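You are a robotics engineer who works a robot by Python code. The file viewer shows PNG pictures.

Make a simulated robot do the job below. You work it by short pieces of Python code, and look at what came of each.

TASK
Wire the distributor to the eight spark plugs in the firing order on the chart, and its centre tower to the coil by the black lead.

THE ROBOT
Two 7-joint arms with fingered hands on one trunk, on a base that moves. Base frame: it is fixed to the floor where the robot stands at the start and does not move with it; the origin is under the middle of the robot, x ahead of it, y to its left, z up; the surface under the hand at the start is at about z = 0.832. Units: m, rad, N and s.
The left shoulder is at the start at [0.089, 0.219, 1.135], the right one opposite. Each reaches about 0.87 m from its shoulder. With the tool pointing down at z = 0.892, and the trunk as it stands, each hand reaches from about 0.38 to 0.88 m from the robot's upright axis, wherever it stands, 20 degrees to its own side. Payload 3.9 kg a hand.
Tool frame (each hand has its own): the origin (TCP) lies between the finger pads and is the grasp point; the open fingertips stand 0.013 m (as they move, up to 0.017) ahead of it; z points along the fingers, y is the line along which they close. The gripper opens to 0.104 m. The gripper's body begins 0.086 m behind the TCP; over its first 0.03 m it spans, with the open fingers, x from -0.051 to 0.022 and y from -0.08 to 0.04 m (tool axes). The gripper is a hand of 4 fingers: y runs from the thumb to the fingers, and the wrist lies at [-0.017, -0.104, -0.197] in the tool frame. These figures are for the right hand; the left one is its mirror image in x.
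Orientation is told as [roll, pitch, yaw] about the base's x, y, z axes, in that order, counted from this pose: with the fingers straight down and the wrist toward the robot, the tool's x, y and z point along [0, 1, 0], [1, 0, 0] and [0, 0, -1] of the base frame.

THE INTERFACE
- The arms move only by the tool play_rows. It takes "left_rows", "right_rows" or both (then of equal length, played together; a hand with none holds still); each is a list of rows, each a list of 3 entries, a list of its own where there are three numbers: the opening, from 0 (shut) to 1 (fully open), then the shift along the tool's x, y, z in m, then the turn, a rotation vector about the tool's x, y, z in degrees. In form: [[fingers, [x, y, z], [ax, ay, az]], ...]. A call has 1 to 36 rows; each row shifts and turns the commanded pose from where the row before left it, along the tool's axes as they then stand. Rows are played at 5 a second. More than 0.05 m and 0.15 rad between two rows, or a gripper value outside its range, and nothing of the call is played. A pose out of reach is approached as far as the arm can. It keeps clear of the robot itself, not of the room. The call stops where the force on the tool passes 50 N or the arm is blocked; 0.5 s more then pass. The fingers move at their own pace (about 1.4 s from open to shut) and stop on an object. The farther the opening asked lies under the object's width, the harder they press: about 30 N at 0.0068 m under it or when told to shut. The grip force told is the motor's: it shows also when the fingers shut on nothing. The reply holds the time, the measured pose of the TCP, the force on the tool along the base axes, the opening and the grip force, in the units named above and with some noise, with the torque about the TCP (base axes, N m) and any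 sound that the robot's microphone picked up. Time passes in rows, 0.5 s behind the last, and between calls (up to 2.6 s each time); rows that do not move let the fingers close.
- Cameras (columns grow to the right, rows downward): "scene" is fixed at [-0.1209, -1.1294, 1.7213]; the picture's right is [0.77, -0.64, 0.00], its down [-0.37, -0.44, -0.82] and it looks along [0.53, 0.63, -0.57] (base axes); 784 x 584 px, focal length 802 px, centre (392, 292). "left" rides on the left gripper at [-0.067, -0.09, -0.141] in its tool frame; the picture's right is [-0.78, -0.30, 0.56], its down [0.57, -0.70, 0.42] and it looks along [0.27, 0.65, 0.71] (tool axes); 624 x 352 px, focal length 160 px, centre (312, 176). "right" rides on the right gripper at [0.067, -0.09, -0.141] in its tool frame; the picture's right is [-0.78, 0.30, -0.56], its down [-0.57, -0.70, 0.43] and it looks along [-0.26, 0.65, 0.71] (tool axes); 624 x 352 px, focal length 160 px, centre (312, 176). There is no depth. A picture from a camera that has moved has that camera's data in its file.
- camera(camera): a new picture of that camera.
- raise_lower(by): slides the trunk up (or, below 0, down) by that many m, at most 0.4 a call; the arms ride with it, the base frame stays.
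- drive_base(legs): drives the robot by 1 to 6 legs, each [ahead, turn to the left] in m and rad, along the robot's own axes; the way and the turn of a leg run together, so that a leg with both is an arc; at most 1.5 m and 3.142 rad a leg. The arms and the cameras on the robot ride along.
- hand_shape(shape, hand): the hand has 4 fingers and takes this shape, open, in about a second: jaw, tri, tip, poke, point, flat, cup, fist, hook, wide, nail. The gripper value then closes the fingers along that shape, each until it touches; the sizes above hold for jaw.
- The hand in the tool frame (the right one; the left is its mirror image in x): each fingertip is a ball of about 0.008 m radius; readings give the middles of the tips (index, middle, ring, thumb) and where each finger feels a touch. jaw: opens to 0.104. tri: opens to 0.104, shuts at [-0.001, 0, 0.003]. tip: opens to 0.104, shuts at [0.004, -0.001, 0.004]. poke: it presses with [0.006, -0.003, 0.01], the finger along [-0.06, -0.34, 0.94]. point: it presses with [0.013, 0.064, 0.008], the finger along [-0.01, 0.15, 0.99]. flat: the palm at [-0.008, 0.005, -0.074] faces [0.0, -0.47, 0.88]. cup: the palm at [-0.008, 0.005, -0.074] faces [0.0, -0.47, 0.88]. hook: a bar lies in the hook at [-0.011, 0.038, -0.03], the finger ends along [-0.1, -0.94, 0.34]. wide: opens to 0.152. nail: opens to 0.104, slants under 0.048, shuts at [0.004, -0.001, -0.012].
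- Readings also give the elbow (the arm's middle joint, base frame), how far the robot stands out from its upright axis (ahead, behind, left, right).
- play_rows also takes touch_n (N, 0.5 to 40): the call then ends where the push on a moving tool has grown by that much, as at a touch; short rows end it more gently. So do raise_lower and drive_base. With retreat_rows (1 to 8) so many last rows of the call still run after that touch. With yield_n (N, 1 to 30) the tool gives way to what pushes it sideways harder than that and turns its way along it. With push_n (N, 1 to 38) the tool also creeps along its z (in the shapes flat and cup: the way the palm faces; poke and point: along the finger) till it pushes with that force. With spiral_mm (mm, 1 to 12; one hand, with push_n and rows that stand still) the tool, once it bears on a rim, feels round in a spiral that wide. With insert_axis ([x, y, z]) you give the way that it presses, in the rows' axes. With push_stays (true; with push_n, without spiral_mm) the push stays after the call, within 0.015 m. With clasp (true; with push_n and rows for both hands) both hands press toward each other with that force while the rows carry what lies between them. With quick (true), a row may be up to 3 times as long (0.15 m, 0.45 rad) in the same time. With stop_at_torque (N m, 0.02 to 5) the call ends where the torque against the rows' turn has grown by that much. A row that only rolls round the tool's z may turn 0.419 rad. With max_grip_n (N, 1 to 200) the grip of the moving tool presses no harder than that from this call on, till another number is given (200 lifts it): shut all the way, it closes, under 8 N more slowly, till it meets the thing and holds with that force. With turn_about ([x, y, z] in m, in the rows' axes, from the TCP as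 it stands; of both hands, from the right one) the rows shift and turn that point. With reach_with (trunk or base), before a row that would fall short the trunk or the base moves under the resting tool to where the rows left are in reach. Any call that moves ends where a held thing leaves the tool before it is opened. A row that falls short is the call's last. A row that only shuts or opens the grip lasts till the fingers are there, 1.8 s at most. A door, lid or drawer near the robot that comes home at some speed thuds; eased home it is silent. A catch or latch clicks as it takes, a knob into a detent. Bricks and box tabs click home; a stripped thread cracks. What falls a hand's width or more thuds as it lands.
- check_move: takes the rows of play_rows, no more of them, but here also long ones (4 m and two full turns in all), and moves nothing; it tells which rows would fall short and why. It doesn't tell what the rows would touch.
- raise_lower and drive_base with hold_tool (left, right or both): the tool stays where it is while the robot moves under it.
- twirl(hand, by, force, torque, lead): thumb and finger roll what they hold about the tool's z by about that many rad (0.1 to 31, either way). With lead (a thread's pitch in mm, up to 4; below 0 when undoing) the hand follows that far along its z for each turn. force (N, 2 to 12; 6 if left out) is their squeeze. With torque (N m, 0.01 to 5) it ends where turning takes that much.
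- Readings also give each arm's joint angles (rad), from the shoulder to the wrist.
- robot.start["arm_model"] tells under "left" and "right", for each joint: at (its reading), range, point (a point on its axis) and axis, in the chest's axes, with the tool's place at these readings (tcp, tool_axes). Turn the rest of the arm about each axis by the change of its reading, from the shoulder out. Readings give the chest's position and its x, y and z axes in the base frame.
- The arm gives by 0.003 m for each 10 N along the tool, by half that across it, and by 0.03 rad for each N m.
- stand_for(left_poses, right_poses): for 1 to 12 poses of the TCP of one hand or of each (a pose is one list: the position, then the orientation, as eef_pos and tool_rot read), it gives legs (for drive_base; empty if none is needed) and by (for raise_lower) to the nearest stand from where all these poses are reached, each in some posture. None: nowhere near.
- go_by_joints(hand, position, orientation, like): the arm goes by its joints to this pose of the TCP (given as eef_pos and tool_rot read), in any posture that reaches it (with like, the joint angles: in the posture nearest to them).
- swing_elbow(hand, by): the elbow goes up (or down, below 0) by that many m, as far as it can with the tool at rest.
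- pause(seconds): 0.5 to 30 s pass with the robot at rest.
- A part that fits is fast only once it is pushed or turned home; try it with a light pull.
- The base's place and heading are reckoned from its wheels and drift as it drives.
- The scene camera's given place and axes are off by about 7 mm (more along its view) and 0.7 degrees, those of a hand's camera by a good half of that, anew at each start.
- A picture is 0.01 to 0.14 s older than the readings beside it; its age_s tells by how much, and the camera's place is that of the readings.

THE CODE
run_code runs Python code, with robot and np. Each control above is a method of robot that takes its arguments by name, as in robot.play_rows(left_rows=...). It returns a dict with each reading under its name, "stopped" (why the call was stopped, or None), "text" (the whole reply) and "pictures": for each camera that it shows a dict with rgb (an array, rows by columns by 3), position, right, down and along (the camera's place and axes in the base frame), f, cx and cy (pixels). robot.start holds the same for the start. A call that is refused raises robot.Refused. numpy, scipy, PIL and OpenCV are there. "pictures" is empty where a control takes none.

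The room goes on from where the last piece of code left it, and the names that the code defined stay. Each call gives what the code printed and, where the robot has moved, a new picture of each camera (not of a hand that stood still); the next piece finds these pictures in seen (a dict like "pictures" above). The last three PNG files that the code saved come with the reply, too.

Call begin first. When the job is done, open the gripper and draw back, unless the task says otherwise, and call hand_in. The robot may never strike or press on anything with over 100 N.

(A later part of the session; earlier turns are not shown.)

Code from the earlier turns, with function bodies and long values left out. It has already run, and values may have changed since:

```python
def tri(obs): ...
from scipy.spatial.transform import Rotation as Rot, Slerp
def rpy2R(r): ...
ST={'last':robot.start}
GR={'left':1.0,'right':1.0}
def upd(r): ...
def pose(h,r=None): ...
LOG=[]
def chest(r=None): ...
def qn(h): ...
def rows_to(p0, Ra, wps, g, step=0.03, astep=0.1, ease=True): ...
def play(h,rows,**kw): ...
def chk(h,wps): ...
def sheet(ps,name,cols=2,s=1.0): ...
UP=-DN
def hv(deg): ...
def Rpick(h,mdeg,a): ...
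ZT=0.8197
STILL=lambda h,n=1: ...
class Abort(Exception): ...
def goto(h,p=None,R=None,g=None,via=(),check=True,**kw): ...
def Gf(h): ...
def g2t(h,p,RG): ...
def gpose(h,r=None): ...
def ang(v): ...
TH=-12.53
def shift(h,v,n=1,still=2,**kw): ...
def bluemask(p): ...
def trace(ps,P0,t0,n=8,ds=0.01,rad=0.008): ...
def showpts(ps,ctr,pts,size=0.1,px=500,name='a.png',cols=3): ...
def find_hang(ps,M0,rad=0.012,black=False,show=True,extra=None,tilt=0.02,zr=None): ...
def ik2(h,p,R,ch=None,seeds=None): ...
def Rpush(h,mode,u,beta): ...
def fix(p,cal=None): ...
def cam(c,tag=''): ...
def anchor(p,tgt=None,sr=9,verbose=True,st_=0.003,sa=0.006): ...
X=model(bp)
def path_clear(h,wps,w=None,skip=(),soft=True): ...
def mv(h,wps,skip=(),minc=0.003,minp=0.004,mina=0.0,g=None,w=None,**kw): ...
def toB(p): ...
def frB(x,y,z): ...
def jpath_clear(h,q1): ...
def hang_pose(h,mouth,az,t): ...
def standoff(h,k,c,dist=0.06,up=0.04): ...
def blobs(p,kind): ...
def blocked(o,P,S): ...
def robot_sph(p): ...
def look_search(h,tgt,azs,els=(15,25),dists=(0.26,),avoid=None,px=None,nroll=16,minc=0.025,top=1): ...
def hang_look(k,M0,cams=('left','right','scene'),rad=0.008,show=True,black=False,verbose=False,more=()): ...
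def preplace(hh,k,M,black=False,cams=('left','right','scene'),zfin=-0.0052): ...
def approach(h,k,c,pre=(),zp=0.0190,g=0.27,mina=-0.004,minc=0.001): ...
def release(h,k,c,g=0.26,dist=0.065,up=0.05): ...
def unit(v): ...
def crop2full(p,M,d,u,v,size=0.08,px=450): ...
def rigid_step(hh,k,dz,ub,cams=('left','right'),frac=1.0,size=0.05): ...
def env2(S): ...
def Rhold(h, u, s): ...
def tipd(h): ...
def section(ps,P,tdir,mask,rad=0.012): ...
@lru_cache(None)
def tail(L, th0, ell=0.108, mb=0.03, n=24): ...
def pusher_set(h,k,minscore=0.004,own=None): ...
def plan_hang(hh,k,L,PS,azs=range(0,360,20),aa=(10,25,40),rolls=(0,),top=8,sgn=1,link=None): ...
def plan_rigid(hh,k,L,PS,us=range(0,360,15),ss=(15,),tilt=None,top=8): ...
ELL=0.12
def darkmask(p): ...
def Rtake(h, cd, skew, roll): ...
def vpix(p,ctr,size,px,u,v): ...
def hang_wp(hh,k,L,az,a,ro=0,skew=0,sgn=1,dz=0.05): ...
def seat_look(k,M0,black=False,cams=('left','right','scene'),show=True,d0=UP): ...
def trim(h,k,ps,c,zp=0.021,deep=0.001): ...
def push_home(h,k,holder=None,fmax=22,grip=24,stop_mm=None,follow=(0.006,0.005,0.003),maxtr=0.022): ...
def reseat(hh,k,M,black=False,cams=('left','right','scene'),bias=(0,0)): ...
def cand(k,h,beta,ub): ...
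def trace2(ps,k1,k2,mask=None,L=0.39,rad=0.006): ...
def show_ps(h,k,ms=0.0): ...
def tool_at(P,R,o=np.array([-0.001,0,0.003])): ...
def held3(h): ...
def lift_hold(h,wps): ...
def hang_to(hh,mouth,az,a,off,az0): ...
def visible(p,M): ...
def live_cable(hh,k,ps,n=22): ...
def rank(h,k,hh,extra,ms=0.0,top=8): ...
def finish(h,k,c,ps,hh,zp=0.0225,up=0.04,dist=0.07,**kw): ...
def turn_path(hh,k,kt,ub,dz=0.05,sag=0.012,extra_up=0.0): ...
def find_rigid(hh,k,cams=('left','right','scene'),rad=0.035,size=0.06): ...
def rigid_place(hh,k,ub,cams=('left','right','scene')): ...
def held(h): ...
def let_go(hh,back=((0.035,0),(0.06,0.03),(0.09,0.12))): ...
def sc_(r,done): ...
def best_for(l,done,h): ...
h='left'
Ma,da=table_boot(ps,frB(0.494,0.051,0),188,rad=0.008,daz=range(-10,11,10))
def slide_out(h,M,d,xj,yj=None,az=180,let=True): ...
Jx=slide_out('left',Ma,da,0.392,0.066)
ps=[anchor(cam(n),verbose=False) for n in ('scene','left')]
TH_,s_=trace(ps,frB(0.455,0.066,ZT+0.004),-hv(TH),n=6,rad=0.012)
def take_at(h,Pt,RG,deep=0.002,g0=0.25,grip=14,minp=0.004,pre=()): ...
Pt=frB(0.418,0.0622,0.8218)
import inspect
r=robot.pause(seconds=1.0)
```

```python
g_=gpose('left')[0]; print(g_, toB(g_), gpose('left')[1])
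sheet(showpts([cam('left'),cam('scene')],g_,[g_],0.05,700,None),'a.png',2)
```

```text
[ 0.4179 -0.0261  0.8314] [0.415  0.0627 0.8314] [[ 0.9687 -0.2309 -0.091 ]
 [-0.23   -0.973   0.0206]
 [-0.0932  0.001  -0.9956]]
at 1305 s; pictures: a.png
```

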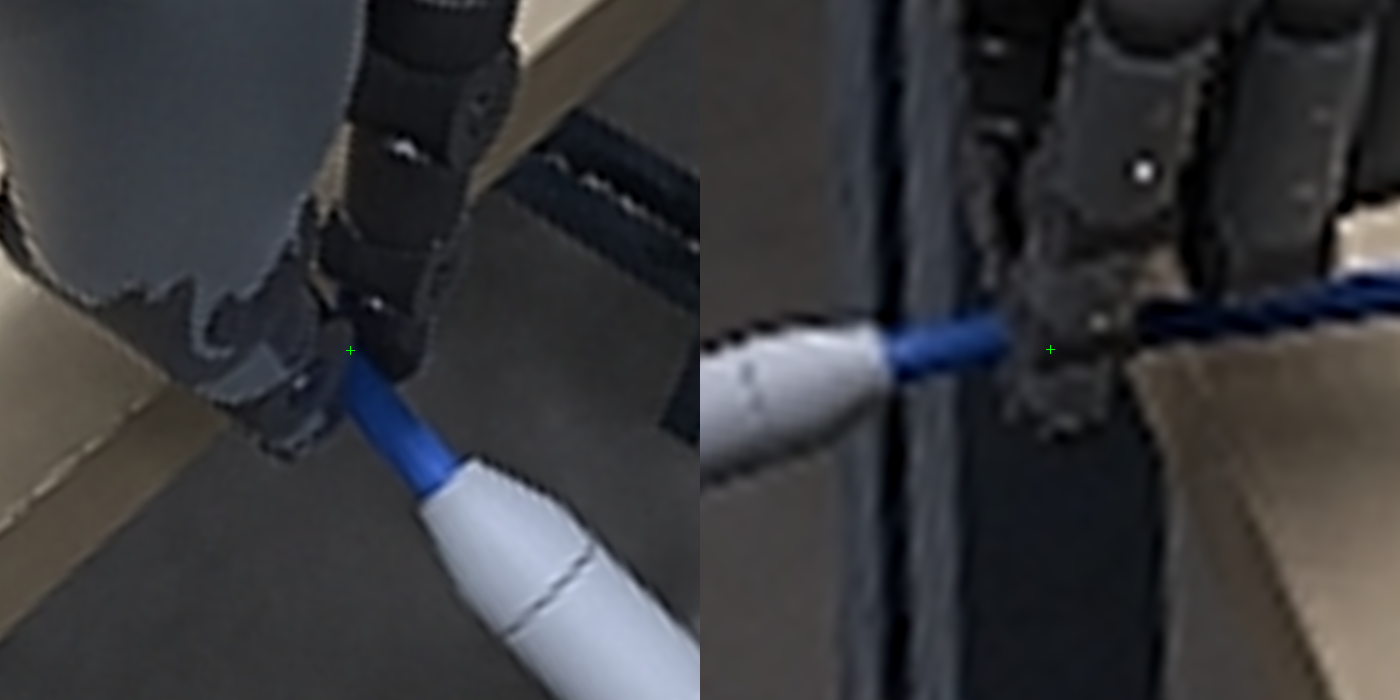

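```python
h='left'
shift(h,-UP*0.009,3,2)
P_old,RG_old=gpose(h); print(P_old,toB(P_old))
GR[h]=0.25; play(h,STILL(h,4))
a0=cam(h); s0=cam('scene')
sheet(showpts([a0,s0],P_old,[P_old],0.06,700,None),'a.png',2)
print(ST['last'][h+'_fingertips'])
```

```text
[ 0.42   -0.0252  0.8226] [0.4169 0.064  0.8226]
[[-0.0092, 0.02, 0.0039], [0.0113, -0.0034, -0.0458], [0.0301, -0.0071, -0.054], [-0.0002, -0.0226, 0.0037]]
at 1308 s; pictures: scene, left, a.png
```

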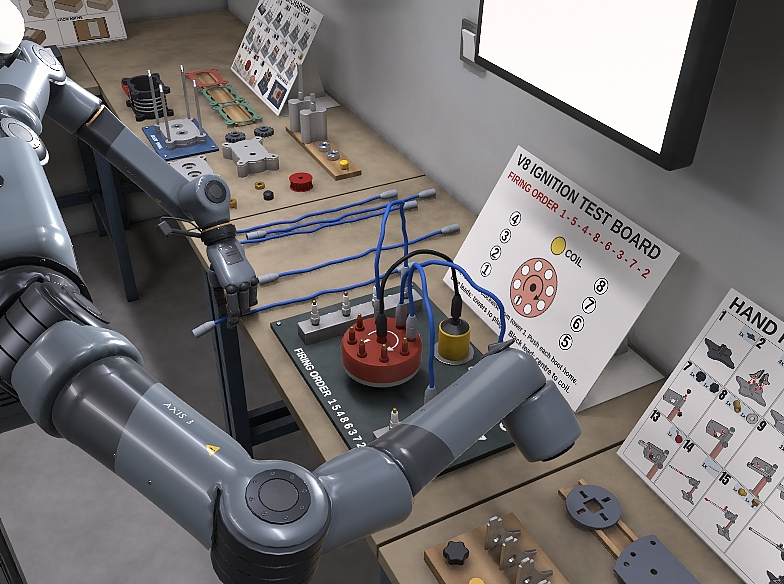

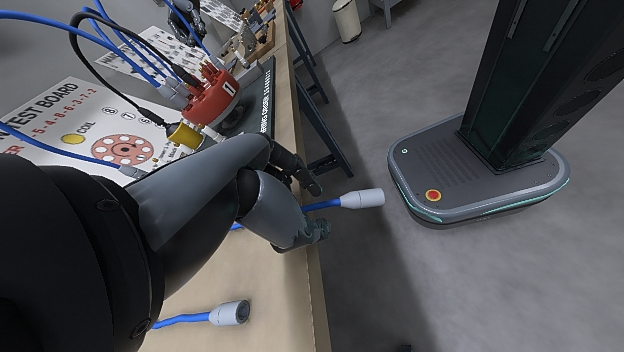

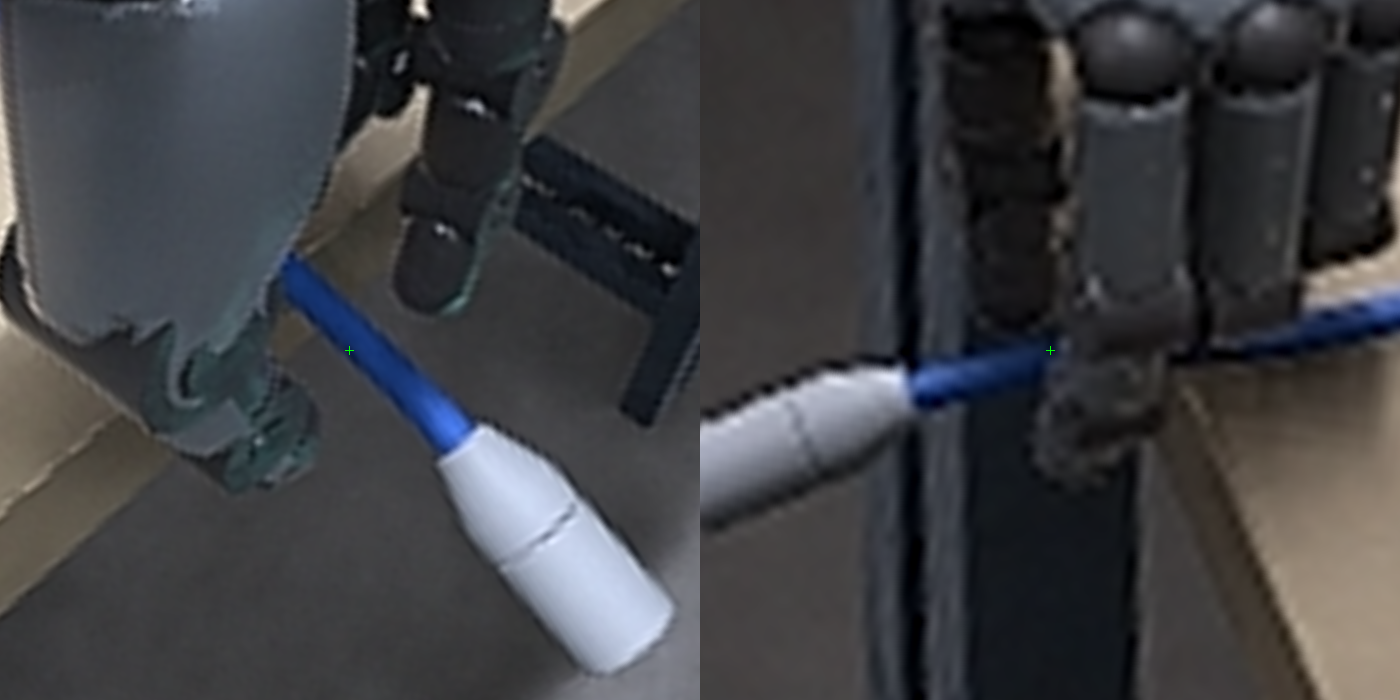

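```python
import types
fs=[k for k,v in globals().items() if isinstance(v,types.FunctionType)]
J=tri([vpix(a0,P_old,0.06,700,457,440),vpix(s0,P_old,0.06,700,208,388)]); print('J',toB(J))
for xx in (0.410,0.417):
    Pq=P_old+frB(xx,0,0)-frB(0.417,0,0)
    c_,sc=section([a0,s0],Pq,hv(TH),bluemask); print(xx,toB(c_),sc, RG_old.T@(c_-P_old))
print(robot.start.keys())
```

```text
J [0.3925 0.0637 0.8193]
0.41 [0.4099 0.0619 0.8216] 0.96 [-0.0068  0.0022  0.0016]
0.417 [0.4169 0.0624 0.8237] 0.78 [-0.0001  0.0016 -0.0011]
dict_keys(['stopped', 'text', 't', 'left_eef_pos', 'left_tool_rot', 'left_force', 'left_ft_torque', 'left_grip_width', 'left_finger_force', 'left_shape', 'left_fingertips', 'left_joint angles', 'left_elbow', 'right_eef_pos', 'right_tool_rot', 'right_force', 'right_ft_torque', 'right_grip_width', 'right_finger_force', 'right_shape', 'right_fingertips', 'right_joint angles', 'right_elbow', 'trunk travel left (down, up)', 'robot x, y, heading', 'stands out', 'chest position', 'chest axes', 'pictures', 'arm_model'])
at 1308 s; pictures: none, as the robot has not moved
```

```python
h='left'; Pt=frB(0.4169,0.0625,0.8225)
mv(h,[g2t(h,Pt+RG_old[:,2]*0.001,RG_old)],step=0.004,exact=True,minp=0.002,minc=-0.004)
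print('err',((gpose(h)[0]-Pt)*1000).round(1))
GR[h]=0.0; r=play(h,STILL(h,4),max_grip_n=14); print('tipd',tipd(h),r[h+'_fingertips'][0],r[h+'_fingertips'][3],r.get(h+'_touch'))
shift(h,UP*0.012,3,4); print('tipd',tipd(h))
r=upd(robot.pause(seconds=1.5)); print('tipd',tipd(h))
g_=gpose(h)[0]; sheet(showpts([cam(h),cam('scene')],g_,[g_],0.05,600,None),'a.png',2)
```

```text
err [-0.5  2.4 -2.1]
tipd 0.02 [-0.007, 0.0059, 0.0053] [0.0003, -0.0127, 0.0041] None
tipd 0.02
tipd 0.02
at 1316 s; pictures: scene, left, a.png
```

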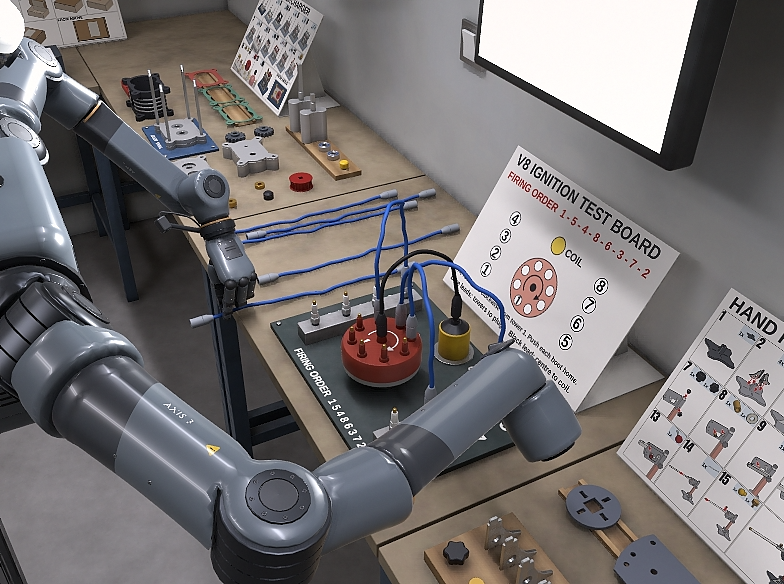

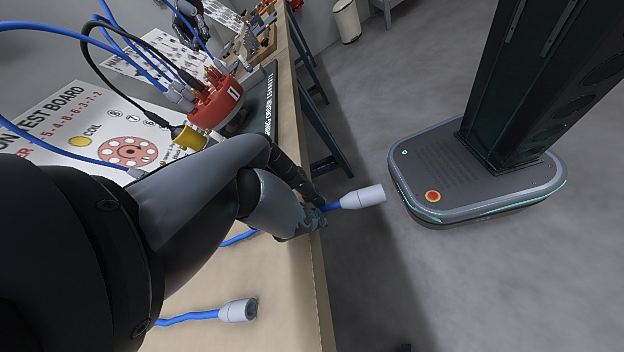

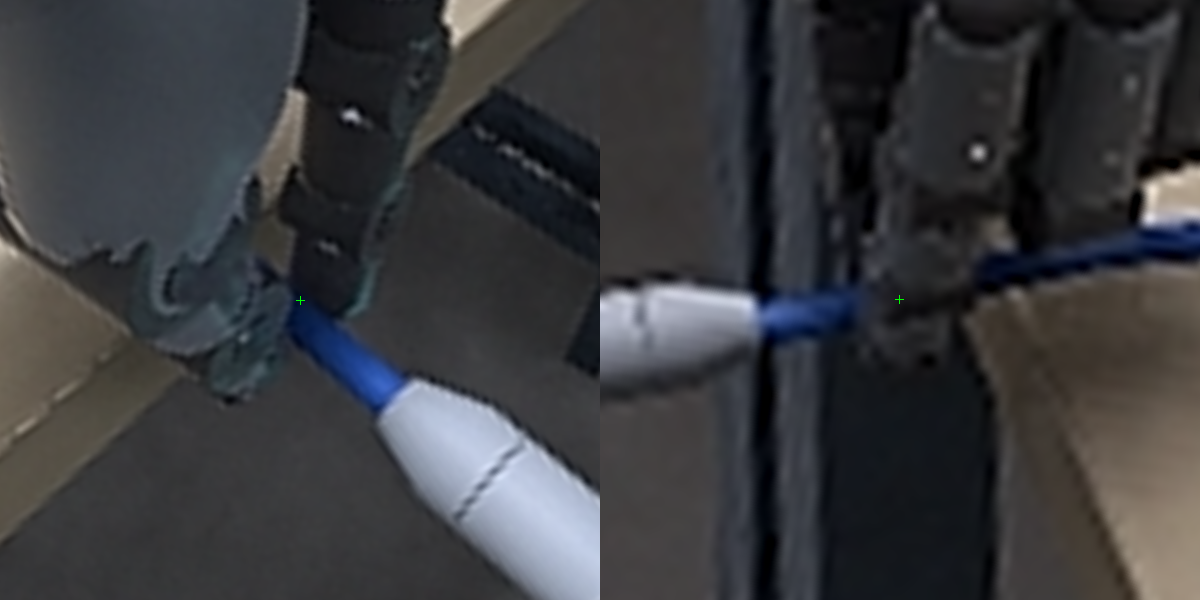

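```python
h='left'
print(np.degrees(np.arccos(-gpose(h)[1][2,2])))
lift_hold(h,[(frB(0.43,0.062,0.90),Rpick(h,180+TH,14)),(frB(0.45,0.062,1.0),Rpick(h,180+TH,24)),(frB(0.46,0.062,1.10),Rpick(h,180+TH,32))])
```

```text
5.406413194201211
0.02 [-0.007, 0.0059, 0.0053] [0.0003, -0.0127, 0.0041]
0.02 [-0.007, 0.0059, 0.0053] [0.0003, -0.0127, 0.0041]
0.02 [-0.007, 0.0059, 0.0053] [0.0003, -0.0127, 0.0041]
at 1330 s; pictures: scene, left
```

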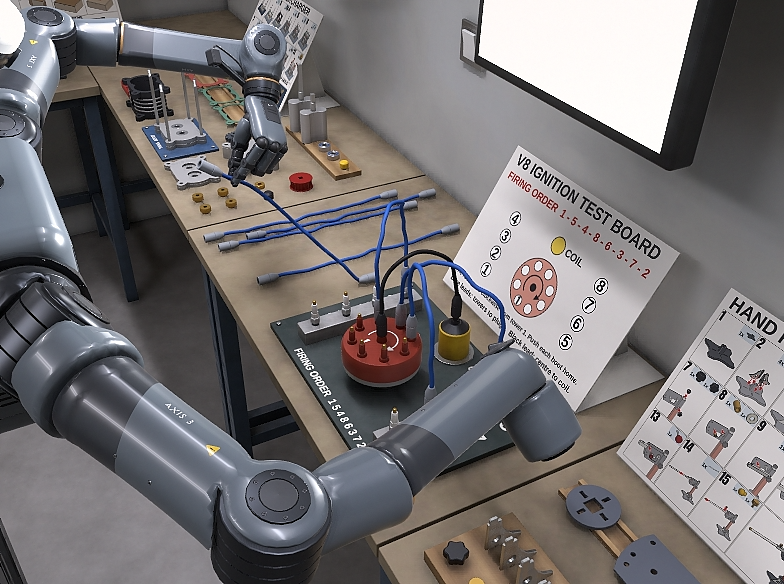

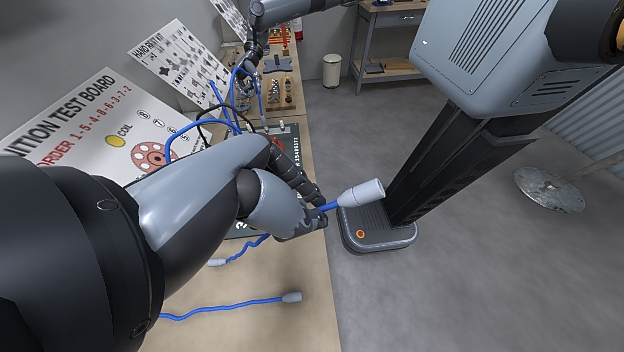

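```python
h='left'
lift_hold(h,[(frB(0.47,0.062,1.20),Rpick(h,180+TH,36)),(frB(0.45,0.062,1.30),Rpick(h,180+TH,36))])
```

```text
0.02 [-0.007, 0.0059, 0.0053] [0.0003, -0.0127, 0.0041]
0.02 [-0.007, 0.0059, 0.0053] [0.0003, -0.0127, 0.0041]
(hh, k, L, PS, azs=range(0, 360, 20), aa=(10, 25, 40), rolls=(0,), top=8, sgn=1, link=None, skew=0)
(h, k, minscore=0.004, own=None)
(k, M0, cams=('left', 'right', 'scene'), rad=0.008, show=True, black=False, verbose=False, more=())
(ps, M0, rad=0.012, black=False, show=True, extra=None, tilt=0.02, zr=None)
(h, tgt, azs, els=(15, 25), dists=(0.26,), avoid=None, px=None, nroll=16, minc=0.025, top=1)
at 1340 s; pictures: scene, left
```

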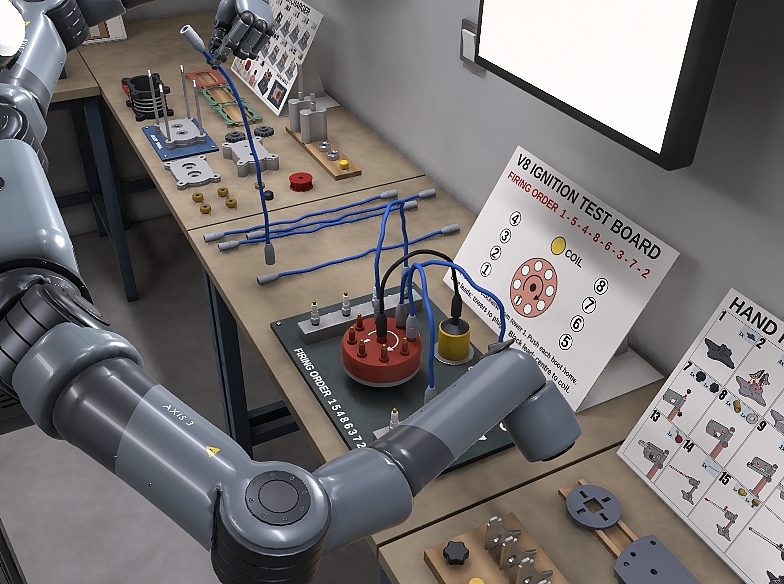

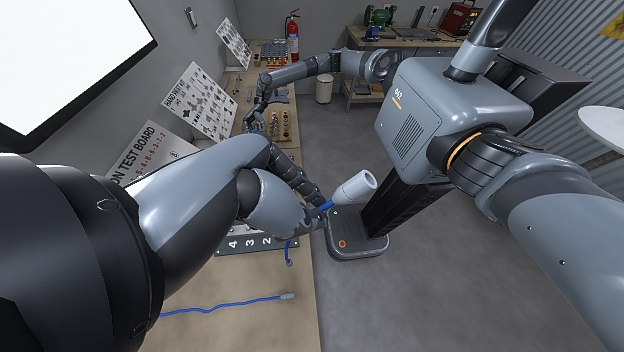

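```python
h='left'; upd(robot.pause(seconds=2))
pl=cam('left'); psn=cam('scene')
M0=tri([(fix(pl),290,265),(fix(psn),270,264)]); print(toB(M0))
M,d=find_hang([pl,psn],M0,rad=0.02,zr=0.02)
OFF=M-gpose(h)[0]; AZ0=180; print('OFF',OFF, toB(M)-toB(gpose(h)[0]), tail(0.365,-36,ELL)[0][-1])
PS=pusher_set('right','T6',0.002)
for s,c,S,ac,ec in sorted(PS,key=lambda t:-t[0])[:10]: print(round(s,4),c['beta'],c['ub'],round(ac,4),round(ec,4),round(c['mg'],2))
res=plan_hang('left','T6',0.365,PS,azs=range(150,270,15),aa=(10,25,36,45),top=12)
```

```text
[0.5083 0.0669 0.9126]
hang [ 0.5085 -0.045   0.9174] [ 0.0009 -0.0017  1.    ] [0.9, 1.17] [0.92, 1.17]
OFF [ 0.0565 -0.0111 -0.3842] [ 0.0576  0.0013 -0.3842] [ 0.0746 -0.3488]
0.0081 33 230 0.0039 0.0081 0.42
0.0078 25 230 0.0011 0.0091 0.33
0.0071 42 220 0.0121 0.0072 0.29
0.0064 33 220 0.011 0.0065 0.29
0.0061 52 220 0.013 0.0061 0.45
0.005 42 230 0.0031 0.0059 0.21
0.0049 25 220 0.009 0.0053 0.26
0.0047 52 210 0.0095 0.0047 0.39
0.0036 42 210 0.0082 0.0036 0.36
0.0034 52 230 0.0036 0.0034 0.53
9.5 az180 a10 ro0 mg0.53 env246 ar223 tail-ar12 | push 33,230 mg0.42 ar4 env8 pair123 tail22 q[1.7, 0.8, -0.8, 1.7, 2.0, -1.5, 0.1]
9.5 az195 a10 ro0 mg0.63 env243 ar217 tail-ar11 | push 33,230 mg0.42 ar4 env8 pair122 tail22 q[1.7, 0.8, -0.9, 1.8, 1.9, -1.4, 0.4]
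9.5 az210 a10 ro0 mg0.68 env234 ar212 tail-ar9 | push 33,230 mg0.42 ar4 env8 pair123 tail22 q[1.8, 0.8, -1.0, 1.8, 1.8, -1.3, 0.7]
9.5 az225 a10 ro0 mg0.68 env222 ar208 tail-ar7 | push 33,230 mg0.42 ar4 env8 pair131 tail23 q[1.9, 0.8, -1.1, 1.7, 1.7, -1.3, 1.0]
9.5 az195 a25 ro0 mg0.51 env205 ar222 tail-ar10 | push 33,230 mg0.42 ar4 env8 pair137 tail22 q[1.7, 0.7, -0.8, 1.5, 2.1, -1.5, 0.4]
9.5 az210 a25 ro0 mg0.62 env200 ar218 tail-ar8 | push 33,230 mg0.42 ar4 env8 pair141 tail23 q[1.7, 0.8, -0.9, 1.6, 1.9, -1.4, 0.7]
9.5 az225 a25 ro0 mg0.69 env194 ar214 tail-ar6 | push 33,230 mg0.42 ar4 env8 pair146 tail23 q[1.8, 0.8, -0.9, 1.7, 1.8, -1.3, 1.0]
9.5 az210 a36 ro0 mg0.56 env177 ar221 tail-ar7 | push 33,230 mg0.42 ar4 env8 pair148 tail23 q[1.6, 0.7, -0.7, 1.5, 2.0, -1.4, 0.6]
9.5 az210 a45 ro0 mg0.51 env157 ar217 tail-ar7 | push 33,230 mg0.42 ar4 env8 pair153 tail23 q[1.6, 0.7, -0.7, 1.4, 2.0, -1.5, 0.6]
9.4 az195 a36 ro0 mg0.40 env159 ar221 tail-ar9 | push 33,230 mg0.42 ar4 env8 pair145 tail23 q[1.7, 0.6, -0.7, 1.3, 2.1, -1.6, 0.4]
9.4 az165 a10 ro0 mg0.40 env216 ar228 tail-ar11 | push 33,230 mg0.42 ar4 env8 pair127 tail21 q[1.7, 0.8, -0.8, 1.6, 2.2, -1.6, -0.2]
9.4 az180 a25 ro0 mg0.37 env178 ar226 tail-ar10 | push 33,230 mg0.42 ar4 env8 pair136 tail22 q[1.7, 0.7, -0.8, 1.4, 2.2, -1.6, 0.1]
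at 1344 s; pictures: scene, a.png
```

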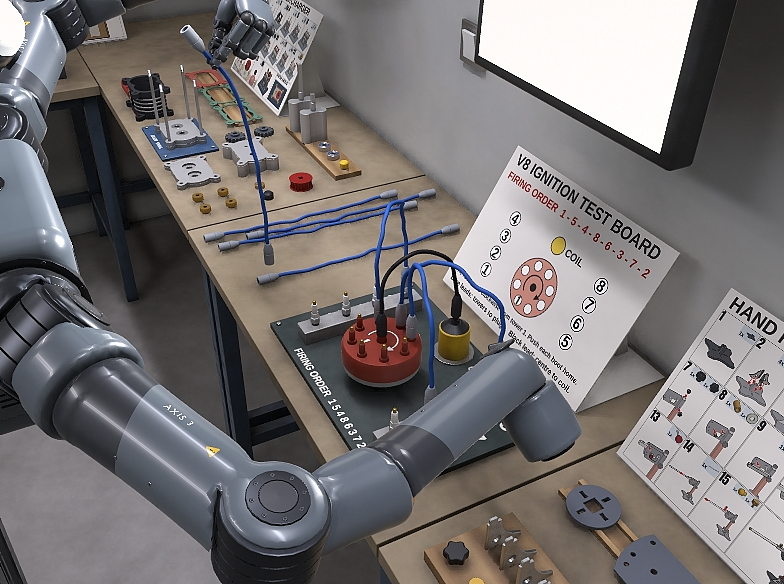

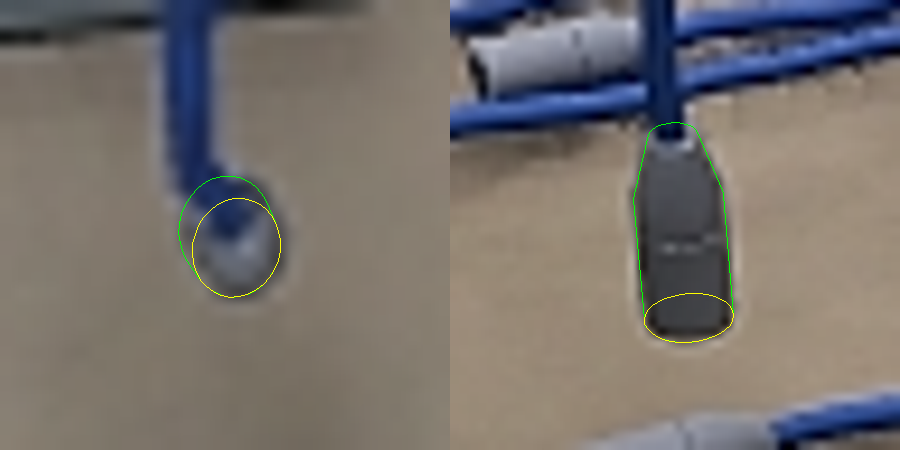

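```python
h='left'
wps=[hang_to(h,frB(0.505,0.06,0.985),180,36,OFF,AZ0),hang_to(h,frB(0.49,-0.10,0.985),192,36,OFF,AZ0),hang_to(h,frB(0.49,-0.24,0.985),205,36,OFF,AZ0),hang_to(h,frB(0.53,-0.255,0.975),205,36,OFF,AZ0)]
print(path_clear(h,wps)); print(chk(h,wps))
```

```text
(0.232, 'light', 0.3049, -0.01, 0.2685, 'T5')
every row is in reach
left fingertips at the last pose, as now bent (base frame): [[0.405, -0.383, 1.359], [0.451, -0.361, 1.4], [0.467, -0.35, 1.395], [0.403, -0.363, 1.358]]
at 1344 s; pictures: scene
```

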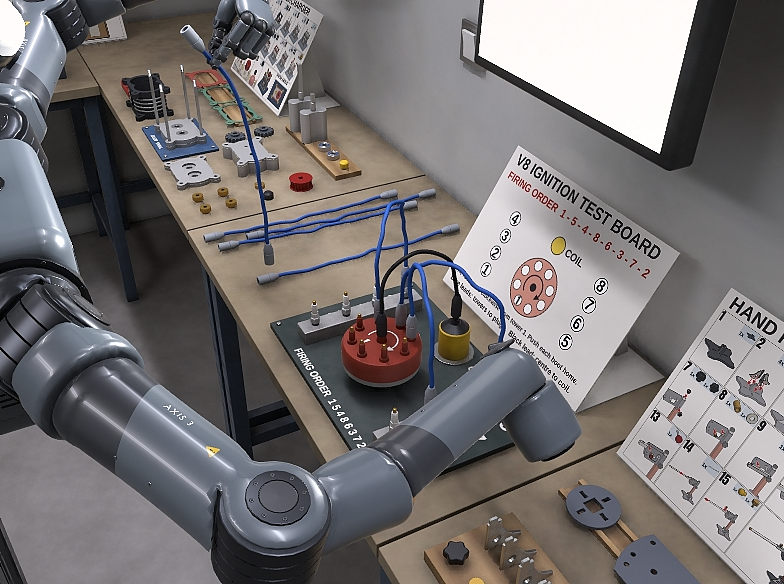

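```python
mv(h,wps,step=0.015,astep=0.05,touch_n=4); held(h)
c6=cand('T6','right',33,230)
print(toB(gpose('right')[0]))
so=standoff('right','T6',c6,0.09,0.05)
p0,R0=pose('right')
w1=(p0+UP*0.06+hv(270+TH)*0.02,R0)
mid=standoff('right','T6',cand('T6','right',42,230),0.16,0.10)
print(path_clear('right',[w1,mid,so])); print(chk('right',[w1,mid,so]))
```

```text
[ 0.6277 -0.4549  0.9638]
(-0.0023, 'rightstuff', 0.1427, -0.01, 0.0044, 'T5')
every row is in reach
right fingertips at the last pose, as now bent (base frame): [[0.475, -0.495, 0.88], [0.421, -0.477, 0.898], [0.403, -0.486, 0.899], [0.448, -0.476, 0.853]]
at 1363 s; pictures: scene, left
```

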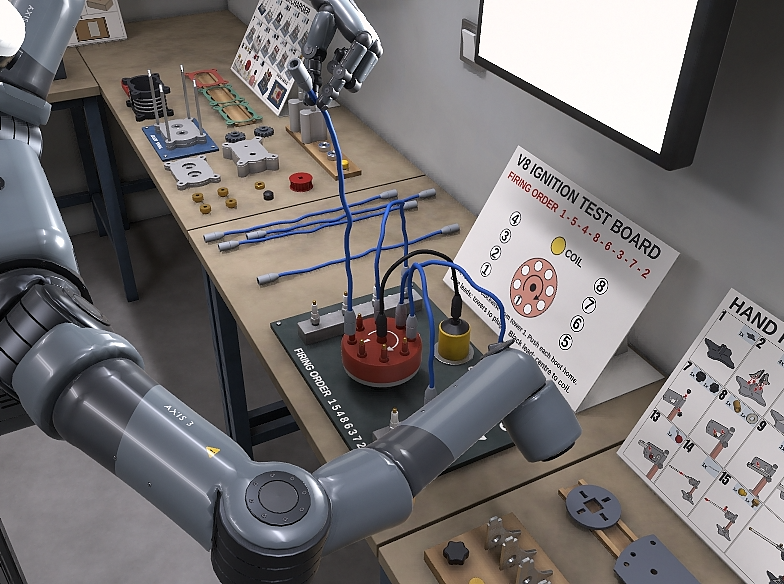

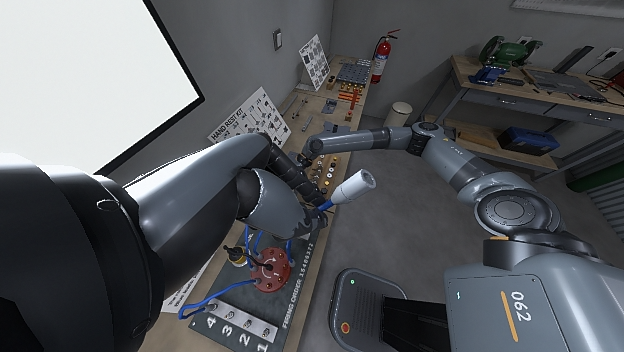

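```python
for w in (w1,mid,so): print(toB(w[0]), w[1][:,2].round(2))
print(c6.keys(), c6['ub'],c6['beta'],c6['mode'], X['T6'],toB(X['T6']))
```

```text
[ 0.6294 -0.48    1.0228] [-0.1   0.78 -0.62]
[ 0.5054 -0.394   1.0364] [ 0.53  0.41 -0.74]
[ 0.5504 -0.3403  0.9872] [ 0.43  0.33 -0.84]
dict_keys(['h', 'mode', 'beta', 'ub', 'mg', 'q', 'ec', 'bc', 'ac', 'vc']) 230 33 up [ 0.539  -0.3908  0.9365] [ 0.6118 -0.2674  0.9365]
at 1363 s; pictures: none, as the robot has not moved
```

```python
def chk(h,wps):
    p0,Ra=pose(h)
    for st_,as_ in ((0.03,0.1),(0.05,0.15),(0.08,0.25),(0.15,0.4)):
        rows=rows_to(p0,Ra,wps,GR[h],step=st_,astep=as_,ease=False)
        if len(rows)<=36: break
    return robot.check_move(**{h+'_rows':rows})['text']
print(path_clear('right',[w1]),path_clear('right',[w1,mid]),path_clear('right',[w1,mid,so]))
print(chk('right',[w1,mid,so])); print(qn('right'),c6['q'].round(2),chest())
```

```text
(-0.0023, 'rightstuff', 0.2952, 0.23, 0.0739, 'T5') (-0.0023, 'rightstuff', 0.1453, -0.01, 0.0358, 'T5') (-0.0023, 'rightstuff', 0.1427, -0.01, 0.0044, 'T5')
every row is in reach
right fingertips at the last pose, as now bent (base frame): [[0.475, -0.495, 0.88], [0.421, -0.477, 0.898], [0.403, -0.486, 0.899], [0.448, -0.476, 0.853]]
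[ 0.634  1.276 -0.721  1.606  2.129 -0.838  0.265] [ 0.3   0.21 -0.69  1.92 -0.25 -1.59  1.87] (array([-0.0122, -0.2231,  1.2257]), array([[ 0.9781,  0.2083,  0.0002],
       [-0.2083,  0.9781, -0.0001],
       [-0.0002,  0.0001,  1.    ]]))
at 1363 s; pictures: scene
```

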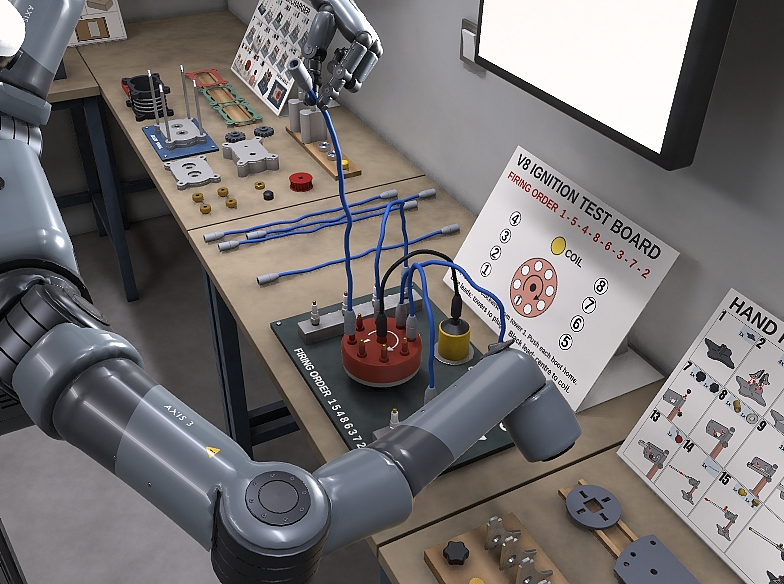

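```python
print(robot.check_move(right_rows=[[0.26,[0,0,0],[0,0,0]]])['text'])
p,R=pose('right'); ft=np.array(ST['last']['right_fingertips']); print((p+ft@R.T).round(3))
for ws in ([w1],[w1,mid],[w1,mid,so]):
    print(chk('right',ws)); print((ws[-1][0]+ft@ws[-1][1].T).round(3))
print(so[1], np.linalg.det(so[1]))
```

```text
every row is in reach
right fingertips at the last pose, as now bent (base frame): [[0.536, -0.574, 0.964], [0.514, -0.625, 0.984], [0.509, -0.643, 0.975], [0.493, -0.581, 0.966]]
[[ 0.536 -0.578  0.966]
 [ 0.509 -0.626  0.943]
 [ 0.501 -0.63   0.925]
 [ 0.494 -0.583  0.97 ]]
every row is in reach
right fingertips at the last pose, as now bent (base frame): [[0.52, -0.541, 1.011], [0.496, -0.561, 1.061], [0.493, -0.58, 1.069], [0.478, -0.55, 1.013]]
[[ 0.531 -0.593  1.024]
 [ 0.509 -0.645  1.044]
 [ 0.505 -0.663  1.035]
 [ 0.489 -0.6    1.026]]
every row is in reach
right fingertips at the last pose, as now bent (base frame): [[0.412, -0.492, 0.939], [0.356, -0.482, 0.954], [0.338, -0.493, 0.953], [0.385, -0.474, 0.911]]
[[ 0.426 -0.505  1.037]
 [ 0.374 -0.509  1.064]
 [ 0.355 -0.515  1.059]
 [ 0.399 -0.472  1.038]]
every row is in reach
right fingertips at the last pose, as now bent (base frame): [[0.475, -0.495, 0.88], [0.421, -0.477, 0.898], [0.403, -0.486, 0.899], [0.448, -0.476, 0.853]]
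[[ 0.481 -0.462  0.986]
 [ 0.433 -0.464  1.021]
 [ 0.414 -0.47   1.018]
 [ 0.455 -0.429  0.988]]
[[ 0.7897  0.4359  0.4317]
 [ 0.3102 -0.8908  0.3321]
 [ 0.5293 -0.1283 -0.8387]] 1.0
at 1363 s; pictures: scene
```

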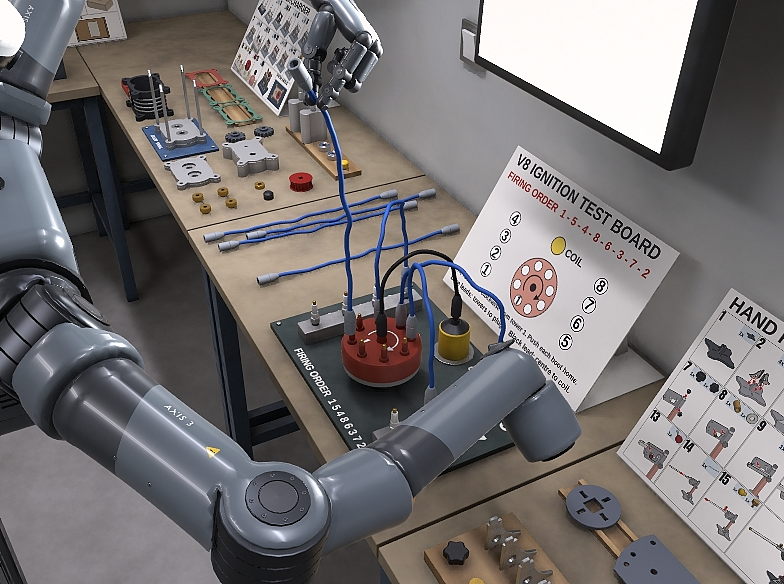

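```python
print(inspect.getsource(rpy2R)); 
R0=np.array([[0,1,0],[1,0,0],[0,0,-1.]])
p,R=pose('right'); print((p+ft@R.T).round(3))
# names that helpers rely on: keep a guard copy
import dis
used=set()
def names(co):
    s=set(i.argval for i in dis.get_instructions(co) if i.opname=='LOAD_GLOBAL')
    for k_ in co.co_consts:
        if isinstance(k_,types.CodeType): s|=names(k_)
    return s
for f in fs:
    fn_=globals()[f]
    if isinstance(fn_,types.FunctionType) and fn_.__globals__ is globals(): used|=names(fn_.__code__)
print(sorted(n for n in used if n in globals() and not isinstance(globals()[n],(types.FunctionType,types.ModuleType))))
print([n for n in fs if not isinstance(globals()[n],types.FunctionType)])
```

```text
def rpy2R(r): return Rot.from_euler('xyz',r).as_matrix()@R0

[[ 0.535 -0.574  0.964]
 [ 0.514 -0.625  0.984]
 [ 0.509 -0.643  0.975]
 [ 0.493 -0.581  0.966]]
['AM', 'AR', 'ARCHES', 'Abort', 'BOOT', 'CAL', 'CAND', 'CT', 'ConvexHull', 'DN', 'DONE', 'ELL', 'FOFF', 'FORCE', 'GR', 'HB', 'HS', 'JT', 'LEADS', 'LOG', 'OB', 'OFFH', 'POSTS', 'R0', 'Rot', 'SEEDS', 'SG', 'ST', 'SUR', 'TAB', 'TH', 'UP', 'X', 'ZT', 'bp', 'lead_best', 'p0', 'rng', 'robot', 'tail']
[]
at 1363 s; pictures: none, as the robot has not moved
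```

```python
import copy
GUARD={n:copy.deepcopy(globals()[n]) for n in ('R0','TH','UP','DN','ZT','ELL','SG','X')}
_play0=play
def play(h,rows,**kw):
    assert np.allclose(R0,GUARD['R0']) and TH==GUARD['TH'] and np.allclose(UP,GUARD['UP']) and ZT==GUARD['ZT'], 'global overwritten'
    return _play0(h,rows,**kw)
print(path_clear('right',[w1]),path_clear('right',[w1,mid]),path_clear('right',[w1,mid,so]))
print(chk('right',[w1,mid,so]))
```

```text
(0.0675, 'rightstuff', 0.3053, 0.73, 0.0734, 'T5') (0.0675, 'rightstuff', 0.1507, -0.01, 0.0358, 'T5') (0.0513, 'P6', 0.1488, -0.01, 0.0044, 'T5')
right hand would fall short: row 14 (row 14: the arm would meet the robot's body; short by 0.003 m and 0.017 rad; another posture of the arm reaches the last pose; with reach_with the robot looks for a place from which the rows are in reach)
right fingertips at the last pose, as now bent (base frame): [[0.481, -0.463, 0.987], [0.433, -0.464, 1.021], [0.413, -0.47, 1.018], [0.454, -0.429, 0.989]]
at 1363 s; pictures: scene
```

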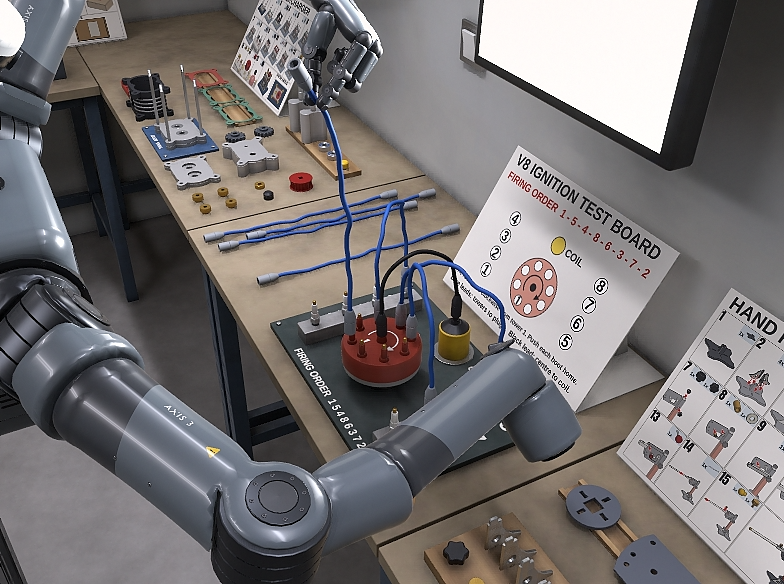

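```python
w1b=(w1[0]+UP*0.05+hv(180+TH)*0.08,w1[1])
mv('right',[w1,w1b],step=0.025)
RGm=Rpush('right','up',230+TH,33); tgt=g2t('right',frB(0.50,-0.42,1.08),RGm)
mg_,q_=ik2('right',tgt[0],tgt[1],None,[c6['q']]); print(mg_,q_,jpath_clear('right',q_))
```

```text
-0.0052863378742439016 [ 0.2029 -0.3514 -0.165   2.4633 -0.6027 -1.9125  0.8774] (0.05, 'P6', 0.101, -0.019, [[0.55, -0.48, 1.07], [0.53, -0.39, 0.99], [0.56, -0.32, 1.0], [0.57, -0.34, 1.07], [0.5, -0.42, 1.08]])
at 1366 s; pictures: scene, right
```

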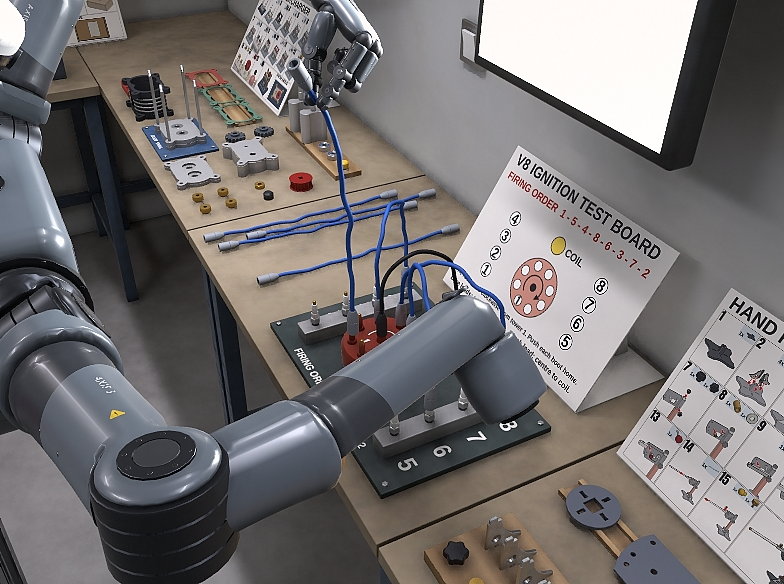

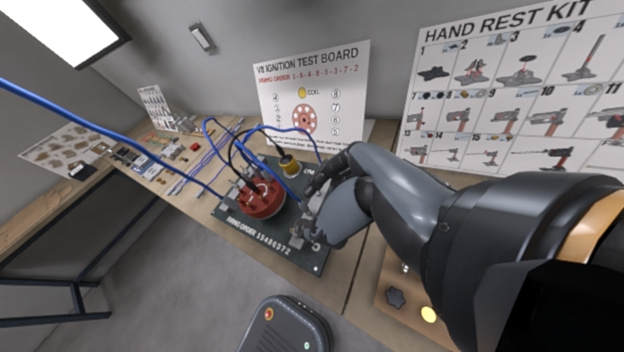

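```python
h='right'
m1=g2t(h,frB(0.545,-0.43,1.04),Rpush(h,'up',255+TH,48))
print(path_clear(h,[m1]),chk(h,[m1]).split('\n')[0])
mv(h,[m1],step=0.02); print(qn(h),ST['last']['right_elbow'])
r=upd(robot.swing_elbow(hand=h,by=-0.2)); print(qn(h),ST['last']['right_elbow'],r['stopped'])
print(path_clear(h,[so]),chk(h,[so,g2t(h,X['T6']+UP*0.022,Rpush(h,'up',230+TH,33))]).split('\n')[0])
```

```text
(0.1155, 'P6', 0.2048, 0.1, 0.047, 'T5') every row is in reach
[ 0.216  1.92  -0.667  2.414  0.496 -0.305  2.409] [-0.0173, -0.7327, 1.3124]
[-0.166  1.185 -0.03   2.435  0.873 -0.904  1.621] [-0.0541, -0.718, 1.1176] None
(0.0513, 'P6', 0.1607, 0.05, 0.0035, 'T5') every row is in reach
at 1372 s; pictures: scene, right
```

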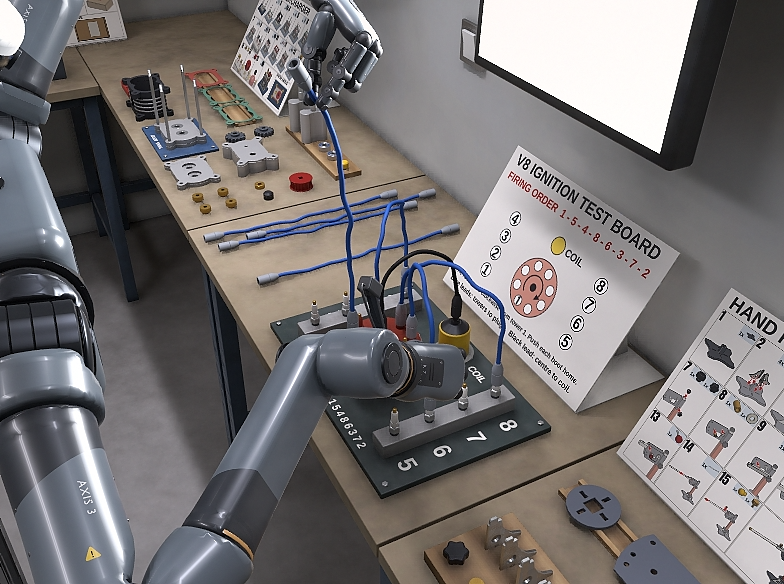

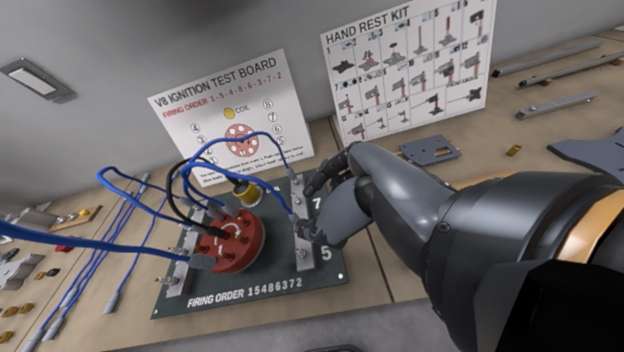

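```python
p0=[p for p in LOG if p['cam']=='scene'][0]; print(fix(p0)['position'])
tailpts=np.array([frB(x,y,z) for x,y in ((0.53,-0.255),(0.57,-0.26),(0.61,-0.267)) for z in np.arange(0.96,1.3,0.01)])
LP=look_search('right',X['T6']+UP*0.015,range(190,270,10),els=(15,25,35),dists=(0.24,0.3),avoid=tailpts)
print(toB(LP[0]),LP[1][:,2].round(2),path_clear('right',[LP]),chk('right',[LP,so]).split('\n')[0])
```

```text
[-0.1209 -1.1274  1.7305]
[(250, 25, np.float64(0.0), 0.6), (240, 25, np.float64(0.0), 0.45), (250, 35, np.float64(0.0), 0.41), (220, 15, np.float64(0.0), 0.37), (230, 15, np.float64(0.0), 0.49)]
[ 0.6036 -0.4605  0.923 ] [ 0.14  0.73 -0.67] (0.0275, 'rightstuff', 0.2206, 0.13, 0.0441, 'T5') every row is in reach
at 1372 s; pictures: scene
```

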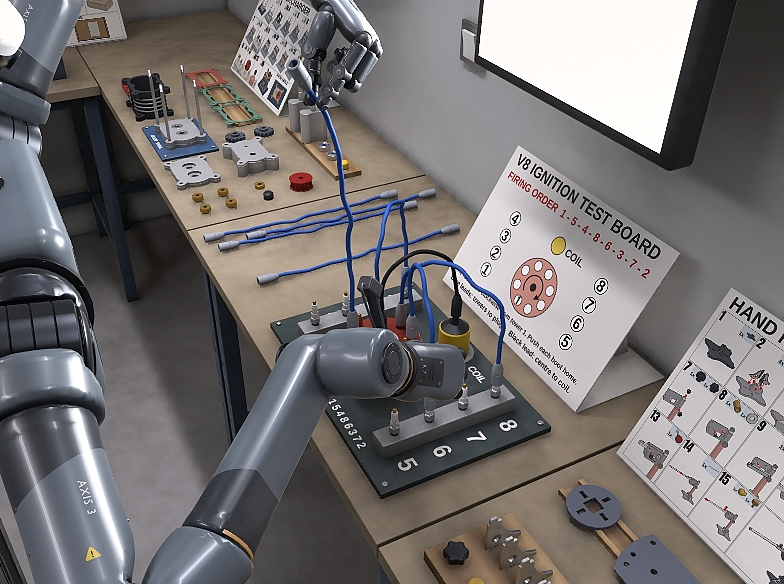

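```python
LP=look_search('right',X['T6']+UP*0.015,range(170,215,10),els=(10,20,30),dists=(0.2,0.25,0.3),avoid=tailpts,minc=0.02)
print(toB(LP[0]),LP[1][:,2].round(2),path_clear('right',[LP]),chk('right',[LP,so]).split('\n')[0])
```

```text
[(210, 10, np.float64(0.0), 0.4), (210, 10, np.float64(0.0), 0.37), (200, 10, np.float64(0.0), 0.4), (200, 10, np.float64(0.0), 0.42), (200, 10, np.float64(0.0), 0.39)]
[ 0.5152 -0.431   0.9057] [ 0.75  0.37 -0.55] (0.034, 'rail-0.4', 0.2164, 0.06, 0.0465, 'T5') every row is in reach
at 1372 s; pictures: scene
```

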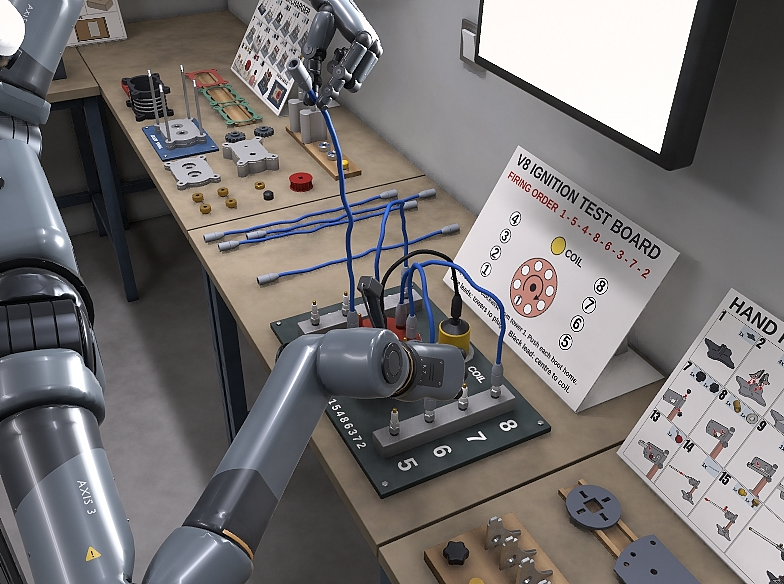

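```python
mv('right',[LP],step=0.02,touch_n=5); print(qn('right'))
Mexp=gpose('left')[0]+Rot.from_euler('z',205-AZ0,degrees=True).apply(OFF)
M,ps=hang_look('T6',Mexp,rad=0.015); print(toB(M))
```

```text
[-0.583  0.26  -0.265  2.122 -0.49  -0.185  1.491]
using ['left?', 'right', 'scene'] hang [ 0.4589 -0.3609  0.9734] [-0.0148 -0.0032  0.9999] [0.81, 1.25, 1.07] [0.81, 1.25, 1.08]
  rel mm [-80.1  29.9  36.9]
[ 0.5272 -0.2555  0.9734]
at 1378 s; pictures: scene, right, a.png
```

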